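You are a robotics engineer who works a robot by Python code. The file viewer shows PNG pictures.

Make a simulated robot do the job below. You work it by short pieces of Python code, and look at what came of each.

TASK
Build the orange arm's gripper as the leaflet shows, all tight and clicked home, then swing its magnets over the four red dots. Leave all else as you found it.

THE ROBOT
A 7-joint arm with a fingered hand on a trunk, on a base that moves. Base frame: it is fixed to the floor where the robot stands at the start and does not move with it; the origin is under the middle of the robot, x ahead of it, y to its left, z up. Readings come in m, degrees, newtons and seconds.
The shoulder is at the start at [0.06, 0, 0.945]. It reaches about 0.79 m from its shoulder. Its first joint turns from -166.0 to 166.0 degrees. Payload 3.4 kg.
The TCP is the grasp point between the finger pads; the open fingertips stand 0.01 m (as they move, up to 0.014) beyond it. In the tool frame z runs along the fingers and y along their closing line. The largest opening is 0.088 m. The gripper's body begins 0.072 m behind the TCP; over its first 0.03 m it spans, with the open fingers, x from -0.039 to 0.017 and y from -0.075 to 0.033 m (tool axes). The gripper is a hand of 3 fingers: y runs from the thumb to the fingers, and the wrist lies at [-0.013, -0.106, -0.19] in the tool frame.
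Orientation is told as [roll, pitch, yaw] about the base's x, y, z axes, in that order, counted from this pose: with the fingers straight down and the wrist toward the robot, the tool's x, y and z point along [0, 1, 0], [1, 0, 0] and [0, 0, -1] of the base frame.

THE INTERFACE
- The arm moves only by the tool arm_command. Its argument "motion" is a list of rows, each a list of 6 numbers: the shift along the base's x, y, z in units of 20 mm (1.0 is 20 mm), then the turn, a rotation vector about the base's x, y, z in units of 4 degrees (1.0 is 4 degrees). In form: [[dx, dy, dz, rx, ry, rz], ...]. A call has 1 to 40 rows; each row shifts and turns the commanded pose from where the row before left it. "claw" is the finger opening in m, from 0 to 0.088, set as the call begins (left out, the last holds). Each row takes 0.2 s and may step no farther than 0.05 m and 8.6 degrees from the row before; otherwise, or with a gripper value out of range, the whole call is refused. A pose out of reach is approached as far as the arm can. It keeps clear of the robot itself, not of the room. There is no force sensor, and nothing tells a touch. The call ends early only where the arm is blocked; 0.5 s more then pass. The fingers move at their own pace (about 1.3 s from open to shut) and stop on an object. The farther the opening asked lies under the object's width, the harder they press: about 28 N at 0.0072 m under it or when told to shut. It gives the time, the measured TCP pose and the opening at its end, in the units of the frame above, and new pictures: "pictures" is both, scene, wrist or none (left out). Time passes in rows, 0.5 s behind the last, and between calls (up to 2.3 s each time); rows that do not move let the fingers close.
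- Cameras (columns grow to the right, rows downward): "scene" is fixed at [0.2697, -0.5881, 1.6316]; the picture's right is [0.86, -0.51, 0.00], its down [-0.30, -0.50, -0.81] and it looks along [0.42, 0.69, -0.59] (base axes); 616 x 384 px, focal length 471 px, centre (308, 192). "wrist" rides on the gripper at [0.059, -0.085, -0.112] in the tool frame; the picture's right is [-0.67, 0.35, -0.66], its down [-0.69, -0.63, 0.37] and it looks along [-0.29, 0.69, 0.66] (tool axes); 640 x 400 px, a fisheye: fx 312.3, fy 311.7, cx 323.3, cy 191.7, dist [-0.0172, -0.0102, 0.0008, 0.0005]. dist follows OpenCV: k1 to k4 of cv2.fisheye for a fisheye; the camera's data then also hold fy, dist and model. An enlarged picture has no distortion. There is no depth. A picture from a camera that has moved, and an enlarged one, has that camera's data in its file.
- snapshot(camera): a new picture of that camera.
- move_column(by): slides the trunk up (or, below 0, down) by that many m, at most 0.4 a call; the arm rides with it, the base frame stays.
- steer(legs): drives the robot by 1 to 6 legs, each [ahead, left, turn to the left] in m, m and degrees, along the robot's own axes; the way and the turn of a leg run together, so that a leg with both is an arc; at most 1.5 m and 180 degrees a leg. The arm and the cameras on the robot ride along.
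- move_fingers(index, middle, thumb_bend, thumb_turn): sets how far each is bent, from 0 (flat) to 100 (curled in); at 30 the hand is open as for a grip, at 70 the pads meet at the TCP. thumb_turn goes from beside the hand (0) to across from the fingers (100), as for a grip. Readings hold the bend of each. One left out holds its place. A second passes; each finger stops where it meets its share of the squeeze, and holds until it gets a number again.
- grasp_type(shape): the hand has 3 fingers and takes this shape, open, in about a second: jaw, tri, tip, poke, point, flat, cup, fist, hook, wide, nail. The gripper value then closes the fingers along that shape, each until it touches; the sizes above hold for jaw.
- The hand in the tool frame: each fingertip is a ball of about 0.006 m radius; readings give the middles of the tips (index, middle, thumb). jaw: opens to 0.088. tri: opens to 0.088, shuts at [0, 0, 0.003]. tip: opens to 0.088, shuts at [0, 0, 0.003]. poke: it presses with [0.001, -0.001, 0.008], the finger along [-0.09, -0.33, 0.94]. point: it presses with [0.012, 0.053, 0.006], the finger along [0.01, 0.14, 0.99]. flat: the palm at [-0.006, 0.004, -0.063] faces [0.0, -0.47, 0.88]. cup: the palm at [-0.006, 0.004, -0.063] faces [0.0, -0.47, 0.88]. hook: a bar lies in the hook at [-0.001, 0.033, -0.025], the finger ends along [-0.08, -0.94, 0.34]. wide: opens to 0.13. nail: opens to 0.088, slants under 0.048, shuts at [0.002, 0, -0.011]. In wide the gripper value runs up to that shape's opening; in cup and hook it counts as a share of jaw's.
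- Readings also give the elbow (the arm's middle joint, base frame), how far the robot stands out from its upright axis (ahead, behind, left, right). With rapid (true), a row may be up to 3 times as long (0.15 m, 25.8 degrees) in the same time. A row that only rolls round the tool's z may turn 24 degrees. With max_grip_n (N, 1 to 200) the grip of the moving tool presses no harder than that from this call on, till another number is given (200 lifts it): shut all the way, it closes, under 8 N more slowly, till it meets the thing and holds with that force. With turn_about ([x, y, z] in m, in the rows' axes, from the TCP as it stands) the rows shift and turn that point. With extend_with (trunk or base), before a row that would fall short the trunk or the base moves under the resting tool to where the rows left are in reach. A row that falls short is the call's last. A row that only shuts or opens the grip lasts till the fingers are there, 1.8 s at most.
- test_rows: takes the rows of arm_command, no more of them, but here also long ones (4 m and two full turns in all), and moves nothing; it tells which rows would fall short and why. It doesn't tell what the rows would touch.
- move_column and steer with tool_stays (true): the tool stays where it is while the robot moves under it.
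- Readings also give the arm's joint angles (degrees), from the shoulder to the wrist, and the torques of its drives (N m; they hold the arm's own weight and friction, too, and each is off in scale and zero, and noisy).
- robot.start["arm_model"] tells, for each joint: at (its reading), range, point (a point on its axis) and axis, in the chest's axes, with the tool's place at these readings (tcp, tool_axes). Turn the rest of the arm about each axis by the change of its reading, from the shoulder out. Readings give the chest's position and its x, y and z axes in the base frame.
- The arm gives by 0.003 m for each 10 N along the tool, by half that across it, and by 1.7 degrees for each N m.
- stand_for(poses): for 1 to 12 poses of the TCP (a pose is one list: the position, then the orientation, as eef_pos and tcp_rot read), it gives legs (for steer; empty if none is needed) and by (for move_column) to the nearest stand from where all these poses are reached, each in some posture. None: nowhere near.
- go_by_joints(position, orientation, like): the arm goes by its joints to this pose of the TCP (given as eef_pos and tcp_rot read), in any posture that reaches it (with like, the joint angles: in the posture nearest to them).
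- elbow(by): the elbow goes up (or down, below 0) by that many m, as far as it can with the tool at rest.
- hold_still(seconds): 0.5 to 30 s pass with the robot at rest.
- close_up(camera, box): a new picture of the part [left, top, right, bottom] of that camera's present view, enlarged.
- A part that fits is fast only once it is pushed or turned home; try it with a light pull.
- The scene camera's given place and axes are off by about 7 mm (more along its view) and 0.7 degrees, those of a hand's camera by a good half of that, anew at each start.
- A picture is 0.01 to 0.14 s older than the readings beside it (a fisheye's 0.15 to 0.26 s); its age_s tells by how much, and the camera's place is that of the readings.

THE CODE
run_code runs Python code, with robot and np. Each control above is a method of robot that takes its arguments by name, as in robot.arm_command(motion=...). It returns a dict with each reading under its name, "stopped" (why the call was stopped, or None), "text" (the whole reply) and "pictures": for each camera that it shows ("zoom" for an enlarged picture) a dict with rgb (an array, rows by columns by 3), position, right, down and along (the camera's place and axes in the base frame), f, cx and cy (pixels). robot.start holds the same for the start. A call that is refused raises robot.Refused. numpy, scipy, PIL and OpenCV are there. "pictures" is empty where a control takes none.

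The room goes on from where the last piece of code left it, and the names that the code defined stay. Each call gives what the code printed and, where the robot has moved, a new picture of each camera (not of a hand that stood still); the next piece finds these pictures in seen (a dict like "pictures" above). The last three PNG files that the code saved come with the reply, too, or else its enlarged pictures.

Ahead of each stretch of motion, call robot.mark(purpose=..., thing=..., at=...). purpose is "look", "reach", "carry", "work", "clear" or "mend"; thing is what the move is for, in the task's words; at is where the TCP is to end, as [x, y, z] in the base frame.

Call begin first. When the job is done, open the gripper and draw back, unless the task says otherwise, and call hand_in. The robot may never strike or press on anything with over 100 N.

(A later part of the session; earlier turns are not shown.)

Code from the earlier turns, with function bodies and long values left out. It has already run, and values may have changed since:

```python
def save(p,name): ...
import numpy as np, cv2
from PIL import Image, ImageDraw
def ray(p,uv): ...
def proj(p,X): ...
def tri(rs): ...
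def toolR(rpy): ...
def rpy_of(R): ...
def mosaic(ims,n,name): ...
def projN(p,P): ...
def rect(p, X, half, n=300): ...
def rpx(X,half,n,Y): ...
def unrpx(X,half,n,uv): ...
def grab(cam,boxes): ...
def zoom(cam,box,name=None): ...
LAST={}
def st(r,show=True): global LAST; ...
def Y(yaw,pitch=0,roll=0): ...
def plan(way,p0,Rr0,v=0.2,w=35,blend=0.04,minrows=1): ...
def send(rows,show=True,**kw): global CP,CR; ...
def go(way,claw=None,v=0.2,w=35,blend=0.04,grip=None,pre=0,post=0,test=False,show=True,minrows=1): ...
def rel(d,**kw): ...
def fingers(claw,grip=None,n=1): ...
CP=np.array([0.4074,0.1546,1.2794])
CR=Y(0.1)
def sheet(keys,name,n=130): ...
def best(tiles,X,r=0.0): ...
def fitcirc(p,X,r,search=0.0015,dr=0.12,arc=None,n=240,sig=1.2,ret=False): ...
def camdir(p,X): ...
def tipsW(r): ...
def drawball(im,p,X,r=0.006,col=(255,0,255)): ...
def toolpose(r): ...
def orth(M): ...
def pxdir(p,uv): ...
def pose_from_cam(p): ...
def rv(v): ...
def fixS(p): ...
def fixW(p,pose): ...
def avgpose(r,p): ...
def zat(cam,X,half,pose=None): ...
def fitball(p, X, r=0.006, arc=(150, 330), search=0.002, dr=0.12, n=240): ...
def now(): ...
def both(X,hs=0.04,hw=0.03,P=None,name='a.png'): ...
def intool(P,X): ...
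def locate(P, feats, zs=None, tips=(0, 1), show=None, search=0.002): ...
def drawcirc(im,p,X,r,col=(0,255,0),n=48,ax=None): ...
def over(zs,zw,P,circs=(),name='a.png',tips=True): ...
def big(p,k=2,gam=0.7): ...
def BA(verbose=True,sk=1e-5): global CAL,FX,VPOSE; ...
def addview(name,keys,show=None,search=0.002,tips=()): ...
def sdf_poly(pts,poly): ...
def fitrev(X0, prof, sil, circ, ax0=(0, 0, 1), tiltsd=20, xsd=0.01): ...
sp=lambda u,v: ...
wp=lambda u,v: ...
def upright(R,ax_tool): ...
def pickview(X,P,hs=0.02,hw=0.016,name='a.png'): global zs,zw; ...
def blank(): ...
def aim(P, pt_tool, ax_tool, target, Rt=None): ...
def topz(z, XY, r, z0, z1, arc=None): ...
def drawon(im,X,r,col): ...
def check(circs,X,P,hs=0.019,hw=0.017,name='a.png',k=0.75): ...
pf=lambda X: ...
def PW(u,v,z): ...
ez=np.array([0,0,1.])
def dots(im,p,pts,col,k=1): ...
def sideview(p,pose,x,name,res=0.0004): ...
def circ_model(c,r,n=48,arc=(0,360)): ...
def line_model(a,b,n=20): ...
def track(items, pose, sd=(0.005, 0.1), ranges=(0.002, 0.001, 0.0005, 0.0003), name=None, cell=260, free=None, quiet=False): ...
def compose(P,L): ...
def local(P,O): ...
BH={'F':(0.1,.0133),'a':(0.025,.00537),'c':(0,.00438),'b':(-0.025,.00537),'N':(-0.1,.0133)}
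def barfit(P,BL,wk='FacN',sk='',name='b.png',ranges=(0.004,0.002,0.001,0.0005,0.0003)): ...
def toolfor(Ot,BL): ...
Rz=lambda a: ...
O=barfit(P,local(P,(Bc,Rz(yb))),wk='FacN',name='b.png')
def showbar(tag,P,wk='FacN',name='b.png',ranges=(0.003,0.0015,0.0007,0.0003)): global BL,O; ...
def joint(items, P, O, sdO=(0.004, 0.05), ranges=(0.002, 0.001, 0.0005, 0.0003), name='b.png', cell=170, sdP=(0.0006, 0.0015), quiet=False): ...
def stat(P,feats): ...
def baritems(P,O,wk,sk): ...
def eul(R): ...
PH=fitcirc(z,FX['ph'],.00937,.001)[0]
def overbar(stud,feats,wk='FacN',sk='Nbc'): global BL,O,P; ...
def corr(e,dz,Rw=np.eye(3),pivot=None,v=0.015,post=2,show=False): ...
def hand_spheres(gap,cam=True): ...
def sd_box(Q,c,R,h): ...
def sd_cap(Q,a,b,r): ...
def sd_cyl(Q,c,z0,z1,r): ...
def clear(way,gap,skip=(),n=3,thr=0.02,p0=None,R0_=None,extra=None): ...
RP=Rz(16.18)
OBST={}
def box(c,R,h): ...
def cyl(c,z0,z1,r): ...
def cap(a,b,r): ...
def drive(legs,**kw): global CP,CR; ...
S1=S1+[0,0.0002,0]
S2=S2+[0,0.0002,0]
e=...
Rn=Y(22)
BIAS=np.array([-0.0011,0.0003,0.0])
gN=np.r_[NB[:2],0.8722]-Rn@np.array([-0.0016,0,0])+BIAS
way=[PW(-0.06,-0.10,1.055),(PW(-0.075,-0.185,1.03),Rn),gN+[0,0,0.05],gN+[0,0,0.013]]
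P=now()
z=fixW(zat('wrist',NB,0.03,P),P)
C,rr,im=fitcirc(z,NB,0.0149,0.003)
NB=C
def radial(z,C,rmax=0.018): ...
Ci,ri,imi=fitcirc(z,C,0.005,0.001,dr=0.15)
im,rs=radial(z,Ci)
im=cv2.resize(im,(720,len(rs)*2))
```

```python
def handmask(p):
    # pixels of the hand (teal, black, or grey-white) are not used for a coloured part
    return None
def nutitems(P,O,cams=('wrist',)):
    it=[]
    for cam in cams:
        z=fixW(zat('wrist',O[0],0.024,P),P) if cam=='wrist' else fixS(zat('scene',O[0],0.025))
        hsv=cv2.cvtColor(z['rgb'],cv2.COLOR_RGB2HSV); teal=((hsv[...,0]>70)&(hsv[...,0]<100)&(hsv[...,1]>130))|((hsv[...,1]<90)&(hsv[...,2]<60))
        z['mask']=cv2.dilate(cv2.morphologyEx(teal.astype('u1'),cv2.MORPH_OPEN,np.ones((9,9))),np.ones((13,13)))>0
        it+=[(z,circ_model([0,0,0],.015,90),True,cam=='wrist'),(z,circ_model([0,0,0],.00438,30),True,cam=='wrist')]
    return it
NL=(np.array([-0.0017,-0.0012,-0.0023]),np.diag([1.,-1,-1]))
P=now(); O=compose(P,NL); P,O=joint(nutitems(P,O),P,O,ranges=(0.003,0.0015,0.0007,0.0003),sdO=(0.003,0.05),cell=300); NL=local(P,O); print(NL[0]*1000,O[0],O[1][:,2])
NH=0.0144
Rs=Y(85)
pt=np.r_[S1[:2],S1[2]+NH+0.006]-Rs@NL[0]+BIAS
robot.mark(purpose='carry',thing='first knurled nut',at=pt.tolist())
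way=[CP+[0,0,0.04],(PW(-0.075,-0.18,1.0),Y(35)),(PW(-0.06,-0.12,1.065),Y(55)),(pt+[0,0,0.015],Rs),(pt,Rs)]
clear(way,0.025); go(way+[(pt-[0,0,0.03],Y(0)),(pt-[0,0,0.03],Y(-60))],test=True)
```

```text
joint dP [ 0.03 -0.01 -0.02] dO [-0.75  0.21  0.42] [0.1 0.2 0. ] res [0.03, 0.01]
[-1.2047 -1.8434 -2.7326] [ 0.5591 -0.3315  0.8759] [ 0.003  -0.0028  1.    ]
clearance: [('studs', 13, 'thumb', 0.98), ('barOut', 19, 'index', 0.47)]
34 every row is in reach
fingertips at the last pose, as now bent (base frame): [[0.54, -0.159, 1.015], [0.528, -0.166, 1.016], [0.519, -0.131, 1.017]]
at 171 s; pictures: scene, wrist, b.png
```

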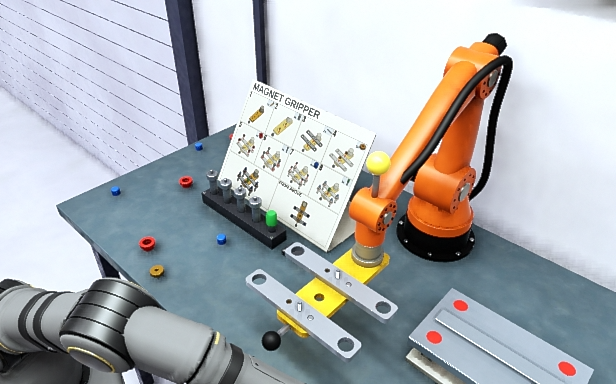

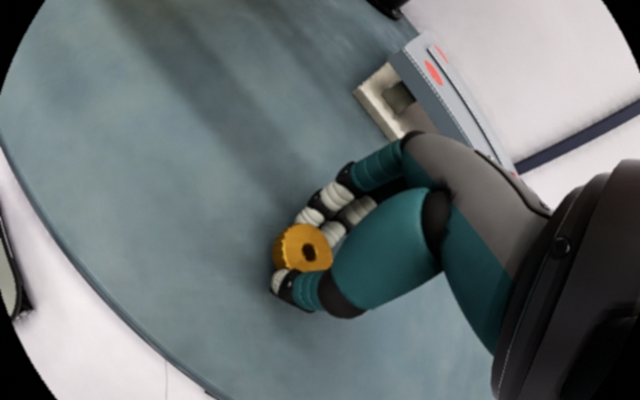

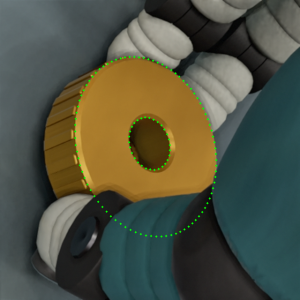

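```python
ZBT=1.0127
def survey(keys=None,show=None):
    ims=[]
    for b,u0 in (('i',0.05),('o',-0.05)):
        for k in 'FaN':
            if keys and b+k not in keys: continue
            s,r_=BH[k]; X=HOLE.get(b+k,PW(u0,s,ZBT)); z=fixS(zat('scene',X,0.022)); C,rr,im=fitcirc(z,X,r_,0.002,dr=0.03); HOLE[b+k]=C; ims.append(cv2.resize(im,(130,130))); print(b+k,C,(pf(C)[:2]*1000).round(2),round(rr*1000,2))
    if show: mosaic(ims,len(ims),show)
HOLE={}
survey(show='a.png')
r=go(way,v=0.16,w=40,blend=0.03,post=2)
```

```text
iF [ 0.5979 -0.0267  1.0127] [49.54 99.84] 13.31
ia [ 0.619  -0.0985  1.0127] [49.74 24.99] 5.36
iN [ 0.654  -0.2184  1.0127] [ 49.97 -99.84] 13.31
oF [ 0.5019 -0.0544  1.0127] [-50.35 100.02] 13.31
oa [ 0.5228 -0.1263  1.0127] [-50.38  25.18] 5.35
oN [ 0.5576 -0.2462  1.0127] [-50.37 -99.73] 13.32
t=174.4 pos [0.5278, -0.1481, 1.0478] rot [-0.2, 0.1, 84.7] gap 0.02 stop None 
  q [48.4, 35.1, 25.5, 69.9, 20.1, 91.1, -112.1] tips [[0.0052, 0.0144, 0.004], [-0.0091, 0.0144, 0.0027], [0.0011, -0.0208, 0.0028]] base [0.0623, 0.0037, -0.0] chest [0.0629, 0.0004, 1.0745]
  cmd [ 0.528  -0.1479  1.0493] [-0. -0. 85.] meas-cmd mm [-0.2 -0.2 -1.5]
at 174 s; pictures: scene, wrist, a.png
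```

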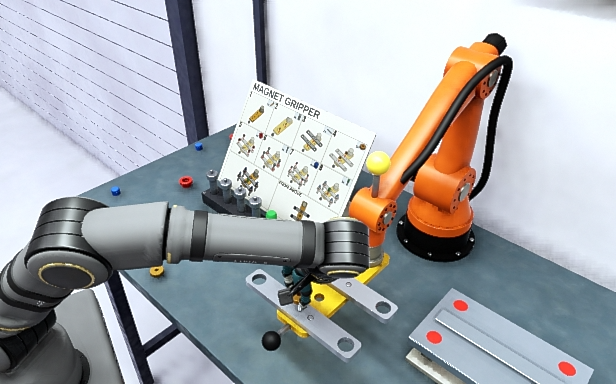

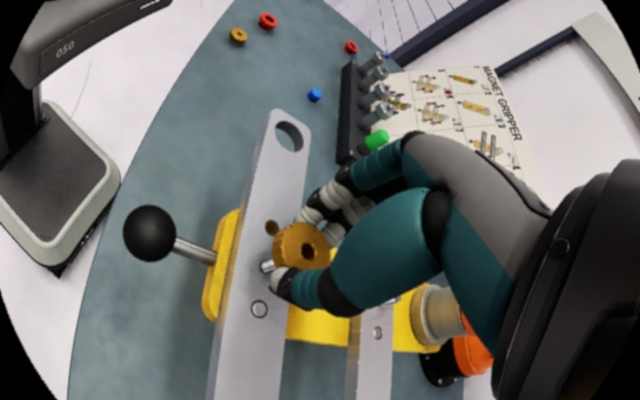

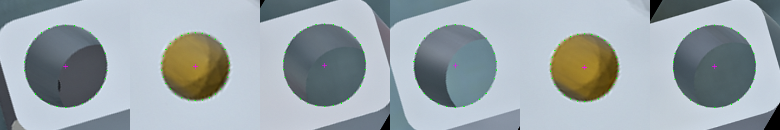

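```python
HOLE['ob']=HOLE['oa']+(HOLE['oN']-HOLE['oF'])*0.25; HOLE['ib']=HOLE['ia']+(HOLE['iN']-HOLE['iF'])*0.25
def HFe(*ks): return [(HOLE[k],BH[k[1]][1]) for k in ks]
def overnut(stud,feats,cams=('wrist',),ranges=(0.003,0.0015,0.0007,0.0003),cell=200):
    global P,O,NL
    P=now(); O=compose(P,NL)
    P,O=joint(stat(P,feats)+nutitems(P,O,cams),P,O,ranges=ranges,sdO=(0.003,0.05),cell=cell); NL=local(P,O)
    bot=O[0]-NH*O[1][:,2]; print('nut bottom rel stud top mm',((bot-stud)*1000).round(2),'tilt deg',np.degrees(O[1][:2,2]).round(1),'in tool',(NL[0]*1000).round(1),'err',((P[0]-CP)*1000).round(1))
    return bot-stud
e=overnut(S1,HFe('oF','oa','ob'))
```

```text
joint dP [ 0.8  -0.04  0.55] dO [ 0.02 -0.11  0.69] [-0.5 -0.  -0. ] res [0.01, 0.04, 0.04, 0.06, 0.02]
nut bottom rel stud top mm [-0.91 -0.22  5.71] tilt deg [-0.1  0.9] in tool [-0.4 -2.  -2.9] err [ 1.  -0.2 -0.4]
at 174 s; pictures: b.png
```

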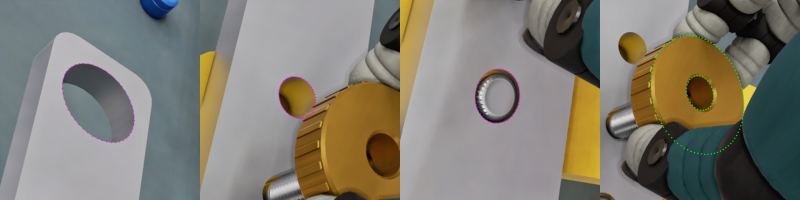

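```python
r=corr(e,-0.0043,pivot=O[0])
e=overnut(S1,HFe('oF','oa','ob'))
if np.hypot(*e[:2])<0.0008:
    r=go([CP-np.r_[e[:2]*0.7,0.0005],CP-np.r_[e[:2]*0.7,e[2]+0.004]],v=0.012,post=2,blend=0.0005,show=False)
    e=overnut(S1,HFe('oF','oa','ob'))
print(r['joint torques'])
```

```text
joint dP [-0.26  0.84  0.59] dO [0.34 0.42 0.87] [ 0.4 -0.1  0. ] res [0.02, 0.05, 0.04, 0.06, 0.02]
nut bottom rel stud top mm [ 0.66 -0.08  2.02] tilt deg [-0.2  0.5] in tool [-1.1 -2.3 -3.2] err [ 1.   0.  -0.1]
 joint dP [ 0.01 -0.44 -0.08] dO [ 0.01 -0.42 -0.14] [-0.1  0.4 -0. ] res [0.02, 0.05, 0.03, 0.05, 0.01]
nut bottom rel stud top mm [-0.08 -0.2  -4.31] tilt deg [0.3 0.6] in tool [-1.1 -2.3 -3.1] err [ 0.8 -0.2 -0.4]
[-0.19, -10.46, 1.59, -4.69, 0.47, 0.17, -0.03]
at 177 s; pictures: scene, wrist, b.png
```

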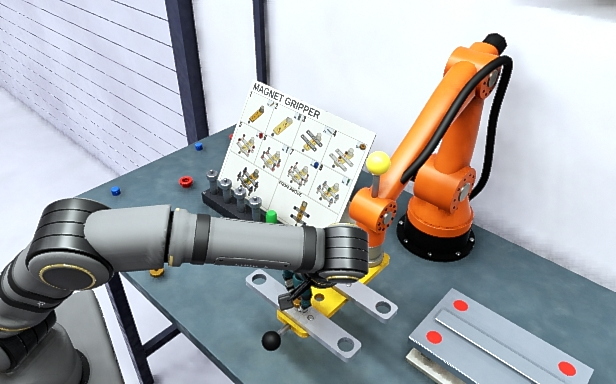

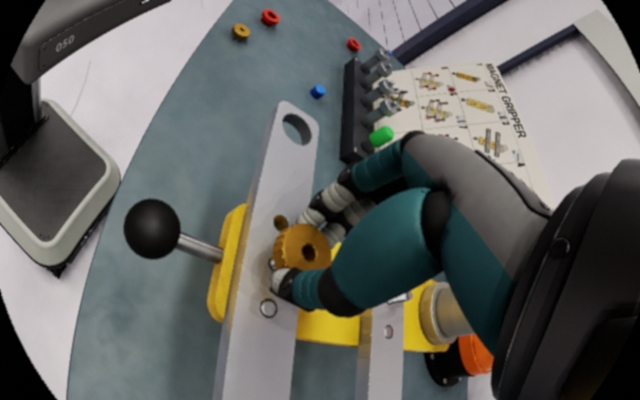

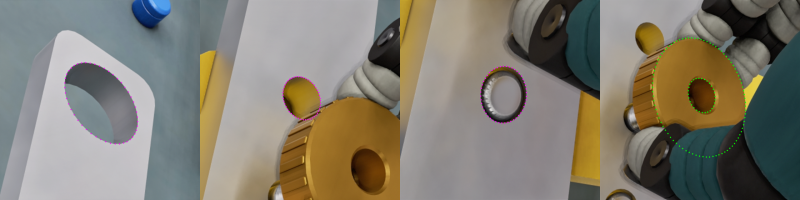

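```python
robot.mark(purpose='work',thing='first knurled nut',at=np.r_[S1[:2],1.025].tolist())
for i in range(3):
    z0=e[2]
    r=go([CP+[0,0,-0.004]],v=0.012,post=2,show=False)
    e=overnut(S1,HFe('oF','ob')); print(r['joint torques'])
    if z0-e[2]<0.0028: break
```

```text
joint dP [0.1  0.23 0.6 ] dO [0.32 0.14 0.85] [-0.6  0.3 -0. ] res [0.02, 0.03, 0.07, 0.02]
nut bottom rel stud top mm [-0.42  0.02 -8.02] tilt deg [0.5 1.3] in tool [-1.3 -2.4 -3.3] err [ 0.4  0.3 -0.3]
[-0.36, -10.12, 1.8, -4.42, 0.53, 0.19, -0.02]
 joint dP [-0.38  0.81 -0.31] dO [-0.4   0.58 -0.23] [-0.  0. -0.] res [0.02, 0.04, 0.05, 0.04]
nut bottom rel stud top mm [ -0.63  -0.49 -11.9 ] tilt deg [0.6 1.3] in tool [-1.3 -2.6 -3.4] err [ 0.2  0.  -0.3]
[-0.5, -10.11, 1.91, -4.65, 0.56, 0.27, 0.01]
 joint dP [ 1.68 -0.45  0.18] dO [ 1.16 -0.53  0.68] [ 0.5 -0.4  0. ] res [0.03, 0.02, 0.07, 0.03]
nut bottom rel stud top mm [ -0.46  -0.46 -13.26] tilt deg [0.1 0.8] in tool [-0.8 -2.7 -3.9] err [ 0.7 -0.   1.9]
[-1.18, -8.62, 1.93, -3.81, 0.49, -0.39, -0.09]
at 181 s; pictures: scene, wrist, b.png
```

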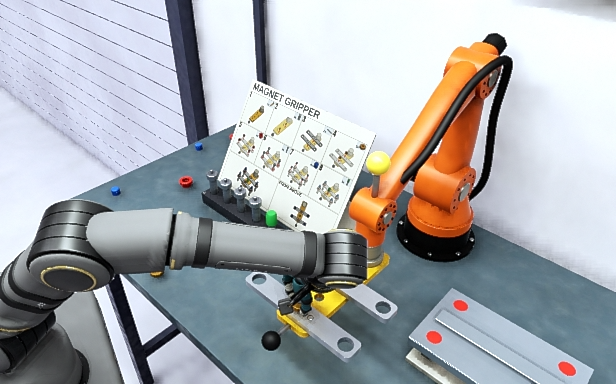

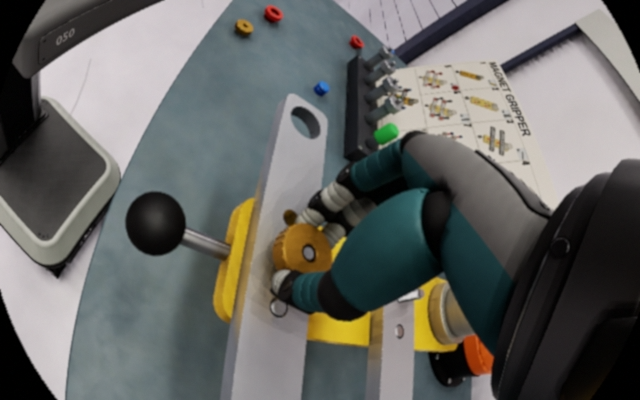

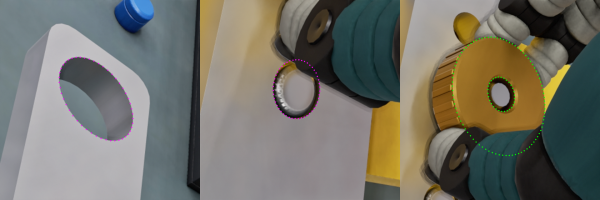

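```python
def yawnow(): return rpy_of(CR)[2]
def arc_rows(yaw_to,pivot_tool,dz=0.0,step=8.4,shift=(0,0),ease=True):
    y0=yawnow(); tot=yaw_to-y0; n=int(np.ceil(abs(tot)/step+(1.0 if ease else 0))); w=np.ones(n)
    if ease: w[0]=0.5; w[-1]=0.5
    fr=np.cumsum(w)/w.sum(); pv=CP+CR@np.array(pivot_tool); rows=[]; pp=CP.copy(); f0=0
    for f in fr:
        Rr=Rz(tot*f); p=pv+Rr@(CP-pv)+np.r_[np.array(shift)*f,dz*f]
        rows.append(np.r_[(p-pp)/0.02,0,0,tot*(f-f0)/4].round(5).tolist()); pp=p; f0=f
    return rows
r=send(arc_rows(-55,[-0.001,-0.0022,0],dz=-0.0005)+[[0]*6]*2)
print(r['joint torques'])
wn=robot.snapshot(camera='wrist')['pictures']['wrist']
e=overnut(S1,HFe('oN','iN'),cams=('wrist','scene'),cell=220)
```

```text
t=185.2 pos [0.5308, -0.1507, 1.0274] rot [0.0, -0.2, -55.2] gap 0.0214 stop None 
  q [28.4, 4.8, 17.2, 113.2, -41.6, 41.3, 70.5] tips [[0.0062, 0.0148, 0.0036], [-0.0099, 0.0151, 0.003], [0.0012, -0.0204, 0.0013]] base [0.0623, 0.0037, -0.0] chest [0.0622, 0.0003, 1.0745]
  cmd [ 0.5313 -0.1511  1.0264] [ -0.  -0. -55.] meas-cmd mm [-0.5  0.4  1. ]
[-0.31, -5.77, 0.39, -4.12, 0.01, -0.5, 0.1]
 joint dP [ 0.7   0.44 -0.22] dO [ 1.57 -0.52 -0.91] [-0.7  0.3  0. ] res [0.2, 0.27, 0.06, 0.05, 0.06, 0.04]
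nut bottom rel stud top mm [  0.32   0.64 -15.07] tilt deg [0.3 0.2] in tool [-0.6 -1.5 -3.2] err [0.5 0.8 1.3]
at 185 s; pictures: scene, wrist, b.png
```

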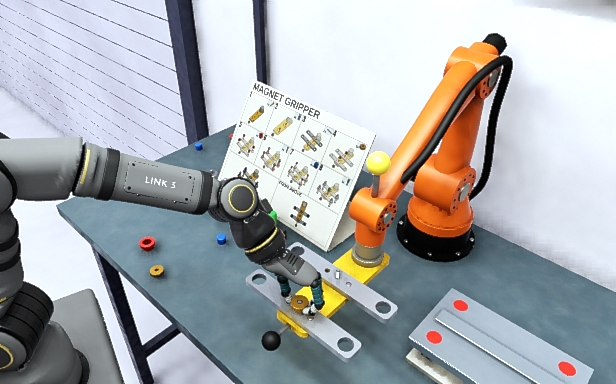

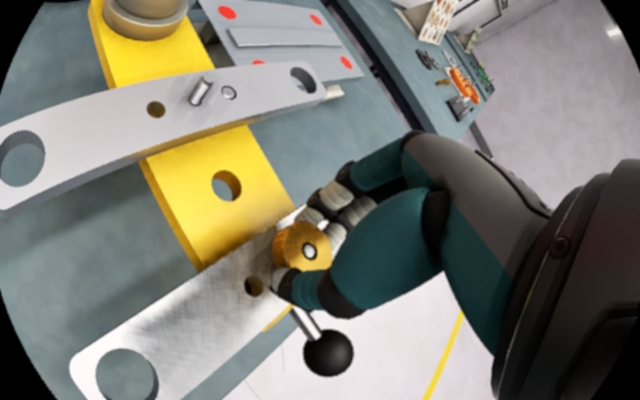

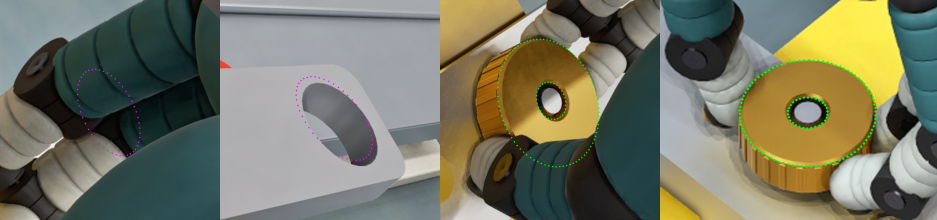

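```python
old={k:v.copy() for k,v in HOLE.items()}
ims=[]
for k in ('iN','oN','oF','ia'):
    z=fixS(zat('scene',HOLE[k],0.025)); C,rr,im=fitcirc(z,HOLE[k],BH[k[1]][1],0.004,dr=0.02); print(k,((C-HOLE[k])*1000).round(2),rr); ims.append(cv2.resize(im,(160,160)))
for nm,X,r_ in (('S1',S1,.00294),('S2',S2,.00294),('ph',PH,.00937)):
    z=fixS(zat('scene',X,0.02)); C,rr,im=fitcirc(z,X,r_,0.002,dr=0.02); print(nm,((C-X)*1000).round(2),rr); ims.append(cv2.resize(im,(160,160)))
mosaic(ims,7,'a.png')
```

```text
iN [-0.08  0.04  0.  ] 0.013314510656607072
oN [-0.07  0.16  0.  ] 0.013332164986261056
oF [0.11 0.18 0.  ] 0.01332235429122536
ia [-0.03  0.09  0.  ] 0.005348732075958848
S1 [0.14 0.27 0.  ] 0.0029743074666224996
S2 [0.07 0.22 0.  ] 0.002961308338122684
ph [-0.05  0.17  0.  ] 0.009342819946003958
at 185 s; pictures: a.png
```

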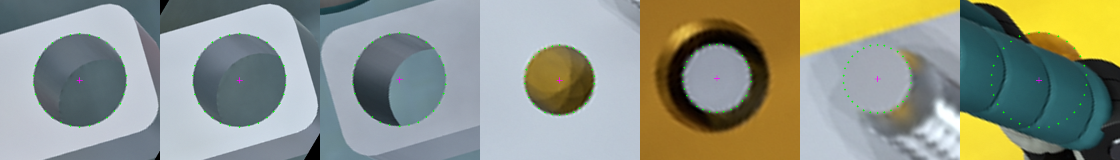

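```python
def roll_rows(tot,step,dz=0.0):
    n=int(np.ceil(abs(tot)/step+1)); w=np.ones(n); w[0]=0.5; w[-1]=0.5; w/=w.sum()
    return [[0,0,dz*f/0.02,0,0,tot*f/4] for f in w]
def nutz(stud,h0):
    z=fixS(zat('scene',np.r_[stud[:2],h0],0.022))
    hsv=cv2.cvtColor(z['rgb'],cv2.COLOR_RGB2HSV); z['mask']=cv2.dilate((hsv[...,1]<60).astype('u1')*0,np.ones((3,3)))>0
    C,rr,im=fitcirc(z,np.r_[stud[:2],h0],0.015,0.003,dr=0.01); o,d=ray(z,proj(z,C)); X,res=tri([(o,d),(np.r_[stud[:2],0],ez)])
    print('nut gap over bar mm %.2f (lateral %.2f)'%((X[2]-NH-ZBT)*1000,res[0]*2000)); return X[2],z
def cycle(stud,yhi,ylo,z,grip=20,step=12,dz=-0.001):
    c=np.r_[stud[:2],z]+np.array([-0.0005,-0.0002,-0.0003])
    d=c-CP
    send([[0]*6,np.r_[d/0.02,0,0,0].tolist()]+roll_rows(yhi-yawnow(),21),show=False,claw=0.046)
    r=send([[0]*6]*4,show=False,claw=0.0,max_grip_n=grip); t0=r['joint torques']; print(' gripped',r['eef_pos'],r['tcp_rot'],r['fingertips'],t0)
    rows=roll_rows(ylo-yhi,step,0 if step>8.5 else dz)
    r=send(rows+[[0]*6],show=False); print(' turned ',r['eef_pos'],r['tcp_rot'],r['fingertips'],r['joint torques'])
    return r
h,z1=nutz(S1,1.031)
r=cycle(S1,88,-58,1.0252)
h,z2=nutz(S1,h-0.0015)
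mosaic([z1['rgb'],z2['rgb']],2,'a.png')
```

```text
nut gap over bar mm 4.81 (lateral 0.08)
 gripped [0.5298, -0.1503, 1.0216] [-0.1, -0.1, 87.5] [[0.0055, 0.0154, 0.0025], [-0.0095, 0.0137, 0.0028], [-0.0003, -0.0173, 0.0019]] [-0.97, -13.73, 3.33, -6.29, 1.56, 0.91, 0.08]
 turned  [0.5304, -0.1493, 1.0217] [0.2, 0.0, -58.3] [[0.0039, 0.0163, 0.0023], [-0.0098, 0.0135, 0.0028], [-0.0011, -0.0159, 0.0024]] [-1.7, -10.84, 1.49, -10.75, -0.89, -1.4, 0.29]
nut gap over bar mm 4.38 (lateral 0.05)
at 196 s; pictures: scene, wrist, a.png
```

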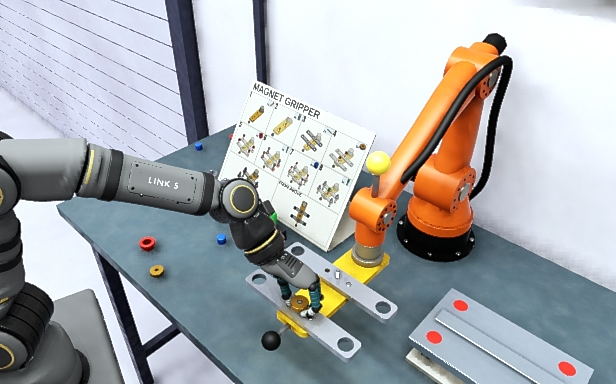

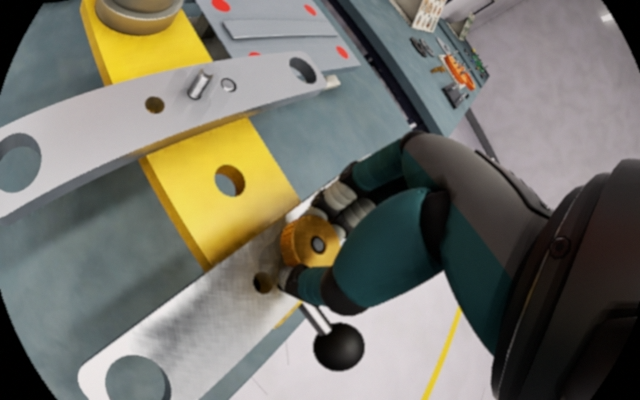

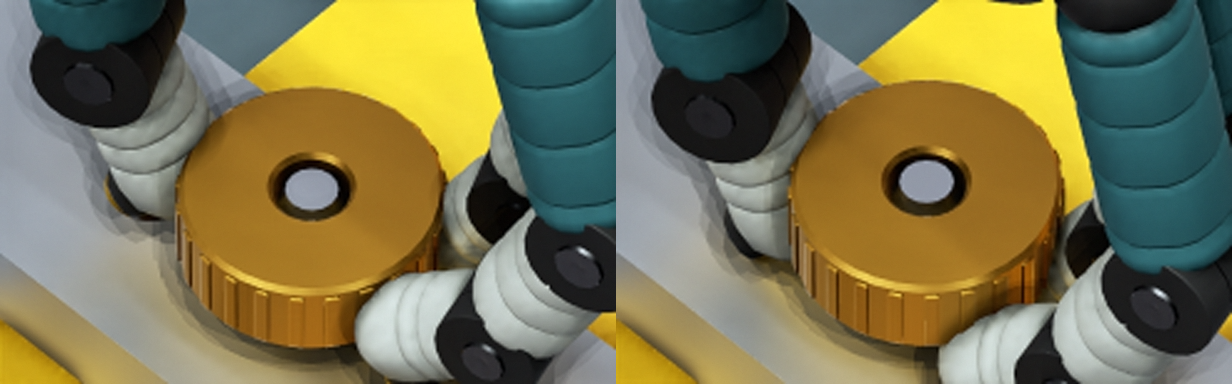

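```python
def cycle(stud,yhi,ylo,z,grip=20,step=12,show=True):
    c=np.r_[stud[:2],z]+np.array([-0.0005,-0.0002,-0.0003])
    d=c-CP
    r=send([[0]*6,np.r_[d/0.02,0,0,0].tolist()]+roll_rows(yhi-yawnow(),21),show=False,claw=0.046)
    if show: print(' back   ',r['eef_pos'],r['tcp_rot'],r['joint torques'])
    r=send([[0]*6]*3,show=False,claw=0.0,max_grip_n=grip)
    if show: print(' gripped',r['eef_pos'],r['tcp_rot'],r['fingertips'],r['joint torques'])
    r=send(roll_rows(ylo-yhi,step),show=False); print(' turned ',r['eef_pos'],r['tcp_rot'],r['fingertips'],r['joint torques'])
    return r
r=cycle(S1,88,-58,h-0.0025,grip=16)
h,z2=nutz(S1,h-0.001)
save(z2,'a.png')
```

```text
back    [0.5288, -0.1506, 1.0267] [-0.3, -0.1, 87.6] [-0.34, -9.91, 1.25, -4.82, 0.33, 0.16, 0.0]
 gripped [0.5288, -0.1502, 1.0267] [-0.3, -0.1, 87.6] [[0.0063, 0.017, 0.0031], [-0.0102, 0.0169, 0.0036], [0.0002, -0.0178, 0.0021]] [0.33, -11.14, 1.18, -4.67, 0.31, 0.15, 0.02]
 turned  [0.53, -0.1491, 1.0279] [0.1, -0.2, -58.1] [[0.0063, 0.017, 0.0031], [-0.0101, 0.0151, 0.0036], [0.0001, -0.0172, 0.0018]] [-1.64, -6.82, 1.36, -6.77, -0.21, -0.78, 0.18]
nut gap over bar mm 3.93 (lateral 0.08)
at 205 s; pictures: scene, wrist, a.png
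```

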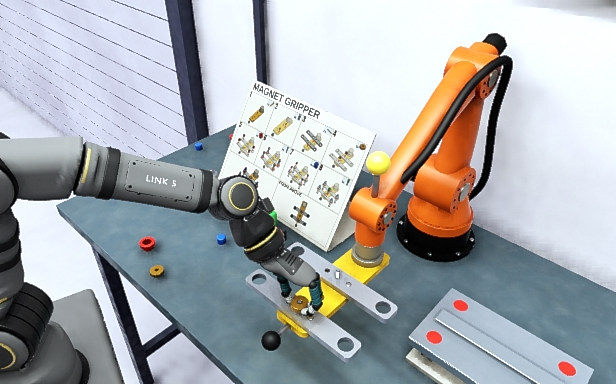

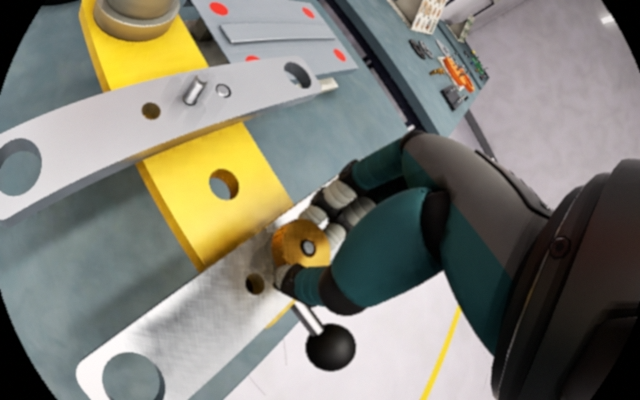

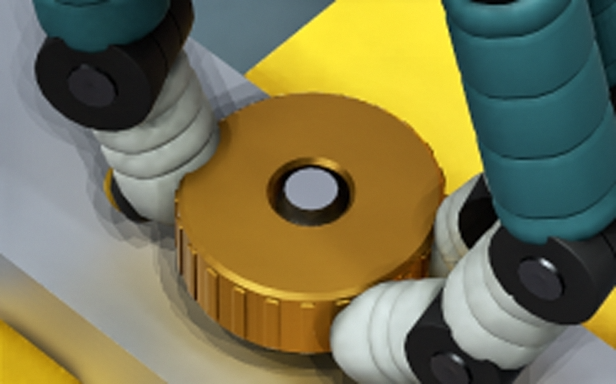

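```python
for tot in (-50,-70,-90,165,180):
    t=robot.test_rows(motion=roll_rows(tot,12))['text'].split('\n')[0]; print(round(yawnow()+tot),t[:200])
clear([(CP,Y(-100)),(CP,Y(-140))],0.046,skip=('studs','barOut','plate'),thr=0.05)
clear([(CP,Y(30)),(CP,Y(115))],0.046,skip=('studs','barOut','plate'),thr=0.05)
print(LAST['joint angles'])
```

```text
-108 every row is in reach
-128 every row is in reach
-148 every row is in reach
107 every row is in reach
122 every row is in reach
clearance: [('blackball', 20, 'middle', 0.98), ('yellow', 39, 'wrist', 0.98), ('owrist', 44, 'camera', 0.84), ('barIn', 50, 'thumb', 0.98)]
clearance: [('blackball', 20, 'thumb', 0.42), ('barIn', 44, 'middle', 0.51)]
[26.0, 4.9, 15.6, 112.9, -42.3, 43.5, 73.9]
at 205 s; pictures: scene, wrist
```

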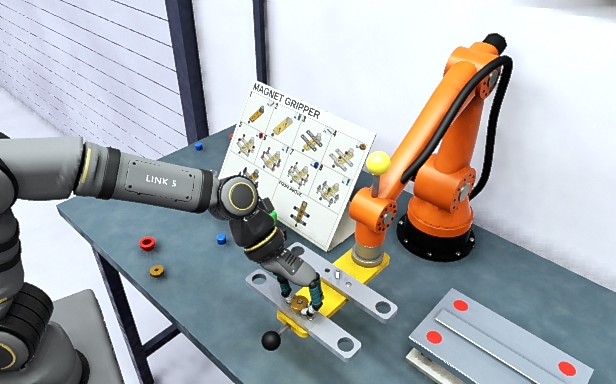

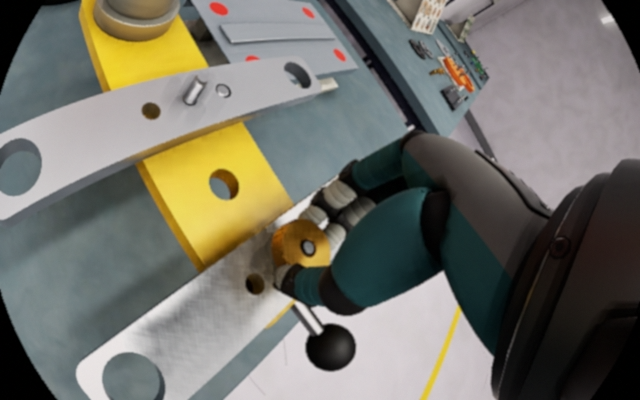

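```python
def platecheck(keys=('iN','oN')):
    o=[]
    for k in keys:
        z=fixS(zat('scene',HOLE[k],0.022)); C,rr,im=fitcirc(z,HOLE[k],BH[k[1]][1],0.003,dr=0); o.append((k,((C-HOLE[k])[:2]*1000).round(1).tolist()))
    print(' plate shift',o)
def cycle(stud,yhi,ylo,z,grip=16,step=14):
    c=np.r_[stud[:2],z]+np.array([-0.0003,-0.0002,0.0003])
    d=c-CP
    r=send([[0]*6,np.r_[d/0.02,0,0,0].tolist()]+roll_rows(yhi-yawnow(),22),show=False,claw=0.044); a=r['eef_pos']
    r=send([[0]*6]*4+roll_rows(ylo-yhi,step),show=False,claw=0.0,max_grip_n=grip); print(' t=%.0f'%r['time_s'],a,'turned',r['eef_pos'],r['tcp_rot'],r['fingertips'],r['joint torques'],r['stopped'])
    return r
r=send(roll_rows(-120-yawnow(),12),show=False); print(r['eef_pos'],r['tcp_rot'],r['joint angles'],r['joint torques'])
h,z1=nutz(S1,h); platecheck()
r=cycle(S1,110,-120,h-0.003)
h,z2=nutz(S1,h-0.0007); platecheck()
mosaic([z1['rgb'],z2['rgb']],2,'a.png')
```

```text
[0.5302, -0.1493, 1.0282] [0.1, 0.2, -120.3] [17.0, 27.8, 14.0, 82.6, -38.9, 89.9, 123.7] [-1.11, -10.43, 0.72, -6.46, -0.73, -0.35, 0.18]
nut gap over bar mm 5.49 (lateral 3.31)
 plate shift [('iN', [-0.0, -0.1]), ('oN', [-0.1, 0.0])]
 t=218 [0.5314, -0.1494, 1.0296] turned [0.5303, -0.1507, 1.0292] [0.3, -0.2, -120.2] [[0.0036, 0.0167, 0.0041], [-0.0099, 0.0132, 0.003], [0.0001, -0.0171, 0.0024]] [-0.91, -9.38, 0.56, -5.6, -0.4, -0.3, 0.09] None
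nut gap over bar mm 3.65 (lateral 0.42)
 plate shift [('iN', [-0.2, 0.0]), ('oN', [-0.2, 0.2])]
at 218 s; pictures: scene, wrist, a.png
```

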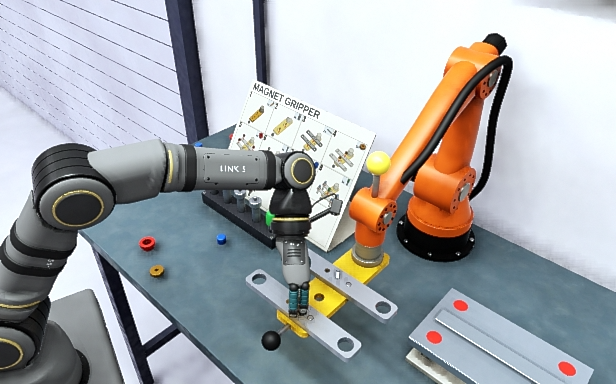

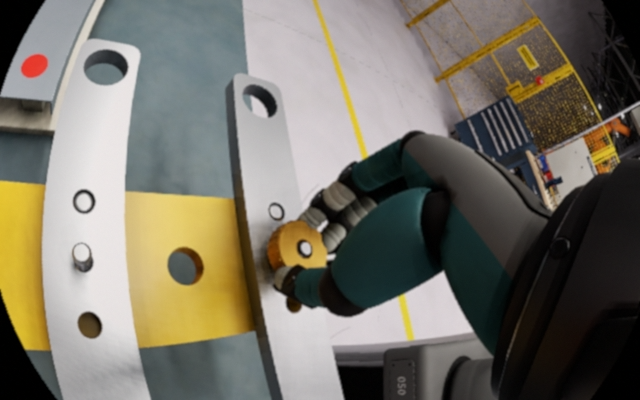

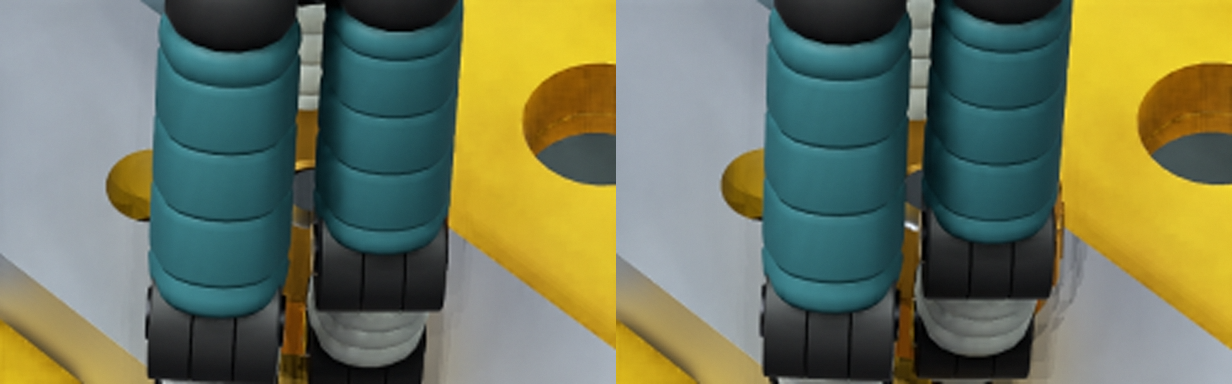

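```python
def nutw(stud,h0):
    P=now(); z=fixW(zat('wrist',np.r_[stud[:2],h0],0.022,P),P)
    hsv=cv2.cvtColor(z['rgb'],cv2.COLOR_RGB2HSV); teal=((hsv[...,0]>70)&(hsv[...,0]<100)&(hsv[...,1]>130))|((hsv[...,1]<90)&(hsv[...,2]<60))
    Cs,rs_,i1=fitcirc(z,stud,0.00294,0.002,dr=0.02)
    z['mask']=cv2.dilate(cv2.morphologyEx(teal.astype('u1'),cv2.MORPH_OPEN,np.ones((9,9))),np.ones((13,13)))>0
    _,O=joint([(z,circ_model([0,0,0],.015,90),True,False)],P,(np.r_[Cs[:2],h0],np.eye(3)),sdO=(0.002,0.002),ranges=(0.002,0.001,0.0005,0.0003),name='b.png',quiet=True,cell=300)
    o,d=ray(z,proj(z,O[0])); X,res=tri([(o,d),(np.r_[Cs[:2],0],ez)])
    print('nut gap over bar mm %.2f (lateral %.2f)'%((X[2]-NH-ZBT)*1000,res[0]*2000)); 
    im=np.array(Image.open('b.png')); Image.fromarray(np.hstack([im,cv2.resize(i1,(300,300))])).save('b.png')
    return X[2]
h=nutw(S1,1.030)
```

```text
nut gap over bar mm 2.42 (lateral 0.21)
at 218 s; pictures: b.png
```

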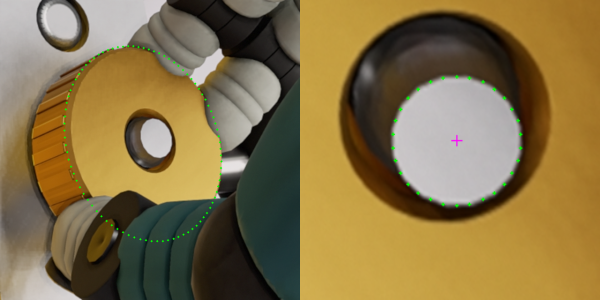

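```python
for i in range(2):
    r=cycle(S1,110,-120,h-0.0036)
    h=nutw(S1,h-0.0007); platecheck()
```

```text
t=228 [0.5304, -0.1503, 1.0269] turned [0.5302, -0.1489, 1.0254] [0.2, -0.1, -120.1] [[0.0036, 0.0177, 0.0029], [-0.0095, 0.0154, 0.0025], [0.0007, -0.0168, 0.0023]] [-0.92, -9.1, 0.61, -5.47, -0.35, -0.37, 0.1] None
nut gap over bar mm 1.66 (lateral 0.02)
 plate shift [('iN', [-0.1, -0.0]), ('oN', [-0.1, 0.1])]
 t=239 [0.531, -0.1508, 1.0249] turned [0.5295, -0.1492, 1.0251] [0.1, 0.1, -120.1] [[0.005, 0.017, 0.0026], [-0.0102, 0.0148, 0.003], [-0.0008, -0.0175, 0.0016]] [-0.77, -9.6, 0.36, -5.87, -0.52, -0.45, 0.15] None
nut gap over bar mm 0.86 (lateral 0.10)
 plate shift [('iN', [-0.2, 0.0]), ('oN', [-0.2, 0.2])]
at 239 s; pictures: scene, wrist, b.png
```

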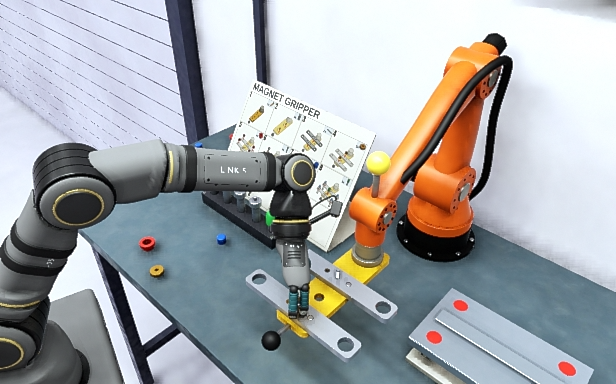

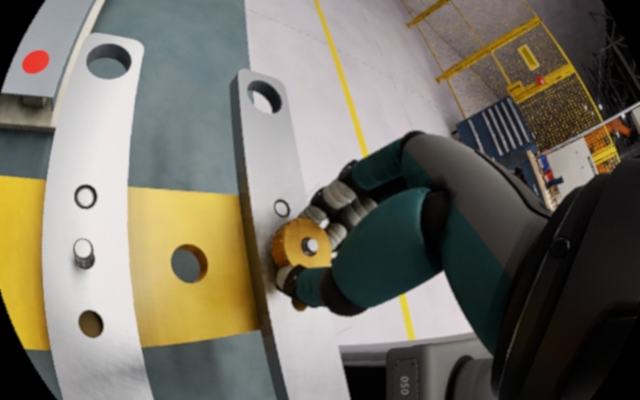

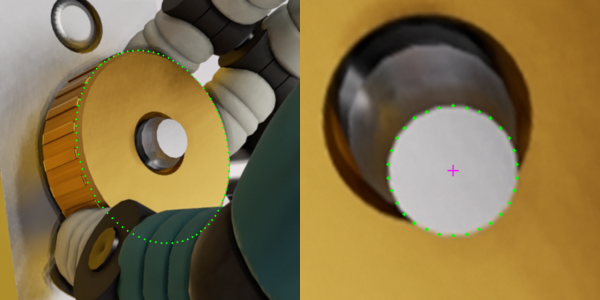

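```python
def zload(r):
    # wrench at the tool from the drive torques, less a fitted gravity part, is too rough; show the twist instead
    return r['tcp_rot'][2]-yawnow()
def back(stud,yhi,z):
    c=np.r_[stud[:2],z]+np.array([-0.0003,-0.0002,0.0003]); d=c-CP
    return send([[0]*6,np.r_[d/0.02,0,0,0].tolist()]+roll_rows(yhi-yawnow(),22),show=False,claw=0.044)
def part(tot,first=False,grip=16,step=12):
    r=send(([[0]*6]*4 if first else [])+roll_rows(tot,step),show=False,claw=0.0 if first else None,max_grip_n=grip if first else None)
    print(' yaw %.0f lag %.1f'%(yawnow(),zload(r)),r['eef_pos'],r['fingertips'],r['joint torques'],r['stopped']); return r
back(S1,110,h-0.0036)
r=part(-115,True); h=nutw(S1,h-0.0004)
r=part(-58); h=nutw(S1,h-0.0002); platecheck()
```

```text
yaw -5 lag -0.3 [0.5313, -0.1526, 1.0247] [[0.0053, 0.0154, 0.0039], [-0.0093, 0.0151, 0.0019], [-0.0004, -0.0182, 0.0023]] [-1.24, -6.47, 0.95, -6.75, 0.48, -0.63, 0.13] None
nut gap over bar mm 0.44 (lateral 0.05)
 yaw -63 lag -0.5 [0.5291, -0.1508, 1.024] [[0.0044, 0.0168, 0.0041], [-0.0089, 0.0151, 0.0028], [0.0003, -0.0175, 0.0018]] [-1.0, -6.32, 0.8, -5.22, -0.23, -0.14, 0.06] None
nut gap over bar mm 0.31 (lateral 0.14)
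 plate shift [('iN', [-0.2, 0.1]), ('oN', [-0.3, 0.3])]
at 250 s; pictures: scene, wrist, b.png
```

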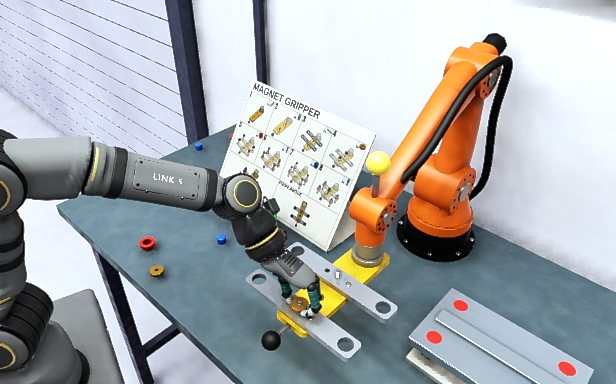

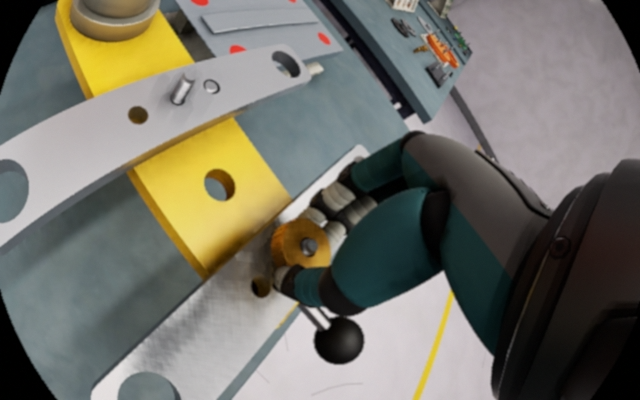

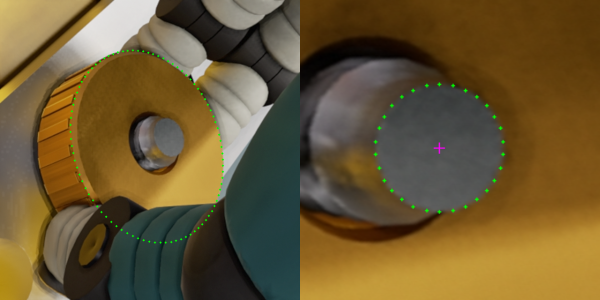

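```python
hs,zz=nutz(S1,h)
r=part(-57); h=nutw(S1,h-0.0002); platecheck()
im1=np.array(Image.open('b.png'))
back(S1,110,h-0.0036)
r=part(-70,True); h=nutw(S1,h-0.0002); platecheck()
im2=np.array(Image.open('b.png')); Image.fromarray(np.hstack([im1,im2])).save('b.png')
```

```text
nut gap over bar mm 0.63 (lateral 0.14)
 yaw -120 lag -0.2 [0.5295, -0.1505, 1.024] [[0.004, 0.0168, 0.0041], [-0.0089, 0.0151, 0.0028], [0.0003, -0.0175, 0.0018]] [-0.5, -10.13, 0.34, -6.09, -0.65, -0.15, 0.15] None
nut gap over bar mm 0.05 (lateral 0.05)
 plate shift [('iN', [-0.0, -0.1]), ('oN', [-0.0, -0.1])]
 yaw 40 lag -0.2 [0.5311, -0.1502, 1.0232] [[0.005, 0.0172, 0.0026], [-0.0102, 0.0151, 0.0025], [-0.0015, -0.0164, 0.0011]] [-0.41, -7.89, 0.87, -4.03, 0.42, 0.12, 0.09] None
nut gap over bar mm -0.14 (lateral 0.01)
 plate shift [('iN', [-0.1, 0.1]), ('oN', [0.1, 0.2])]
at 260 s; pictures: scene, wrist, b.png
```

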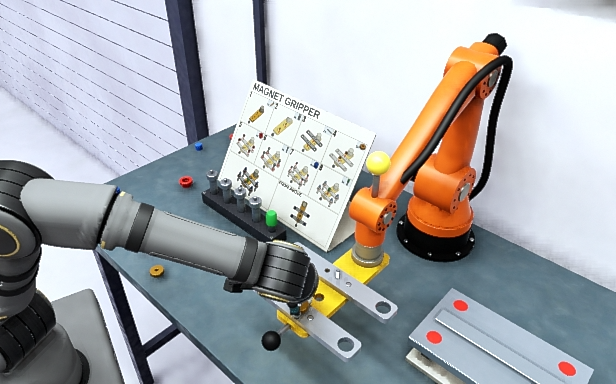

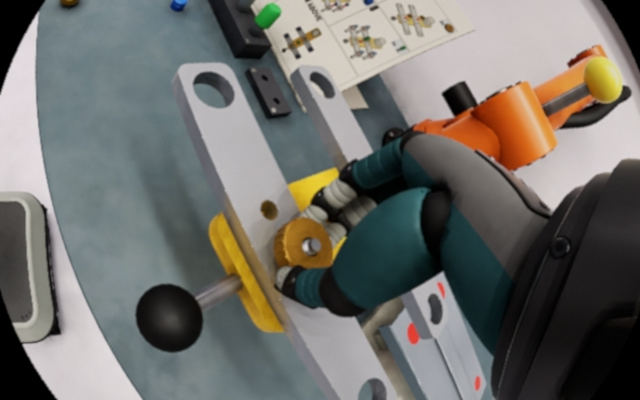

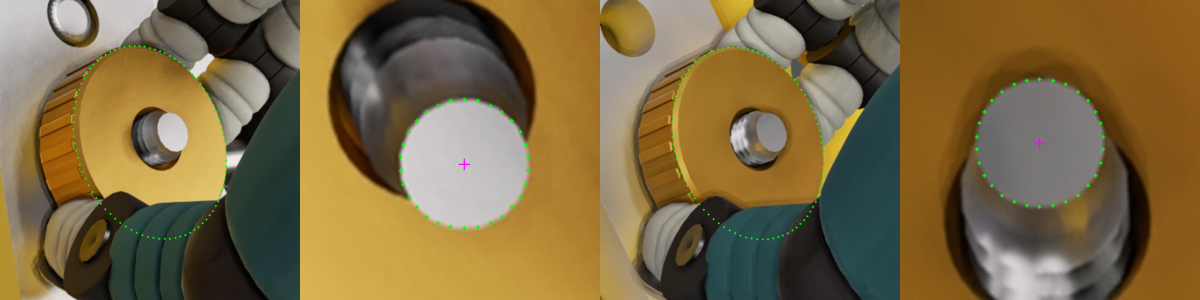

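```python
def strip(stud,h):
    P=now(); z=fixW(zat('wrist',np.r_[stud[:2],h-0.003],0.02,P),P)
    Cs,rs_,i1=fitcirc(z,stud,0.00294,0.002,dr=0.02)
    a0=np.degrees(np.arctan2(*(z['position']-Cs)[1::-1])); yaw=rpy_of(P[1])[2]
    t=np.radians(np.linspace(yaw+95,yaw+175,480)); hs=np.linspace(h+0.001,h-0.011,70)
    Q=np.stack([Cs[0]+0.0152*np.cos(t)[None]+0*hs[:,None],Cs[1]+0.0152*np.sin(t)[None]+0*hs[:,None],hs[:,None]+0*t[None]],-1); uv=projN(z,Q).astype('f4')
    im=cv2.remap(z['rgb'],uv[...,0],uv[...,1],cv2.INTER_LINEAR); im=(255*(im/255.)**0.6).astype('u1').copy(); cv2.putText(im,'%.0f'%yaw,(2,12),0,.45,(255,255,255)); return im
sts=[strip(S1,h)]
for i in range(2):
    r=part(-42); h=nutw(S1,h); sts.append(strip(S1,h))
platecheck()
Image.fromarray(np.vstack(sts)).save('a.png')
```

```text
yaw -2 lag 0.0 [0.5312, -0.15, 1.0236] [[0.0056, 0.0168, 0.0034], [-0.0102, 0.0151, 0.0025], [-0.0037, -0.0166, 0.0017]] [-1.47, -7.36, 0.93, -5.94, 0.66, -0.6, 0.3] None
nut gap over bar mm -0.25 (lateral 0.04)
 yaw -44 lag 0.1 [0.5259, -0.1528, 1.0225] [[0.0039, 0.0162, 0.0028], [-0.0094, 0.0109, 0.0011], [-0.0047, -0.0141, 0.0005]] [-4.65, -6.08, 4.17, -7.82, 0.94, -2.22, 0.64] None
nut gap over bar mm -0.19 (lateral 0.05)
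 plate shift [('iN', [-1.3, 0.6]), ('oN', [-1.4, 1.7])]
at 263 s; pictures: scene, wrist, b.png, a.png
```

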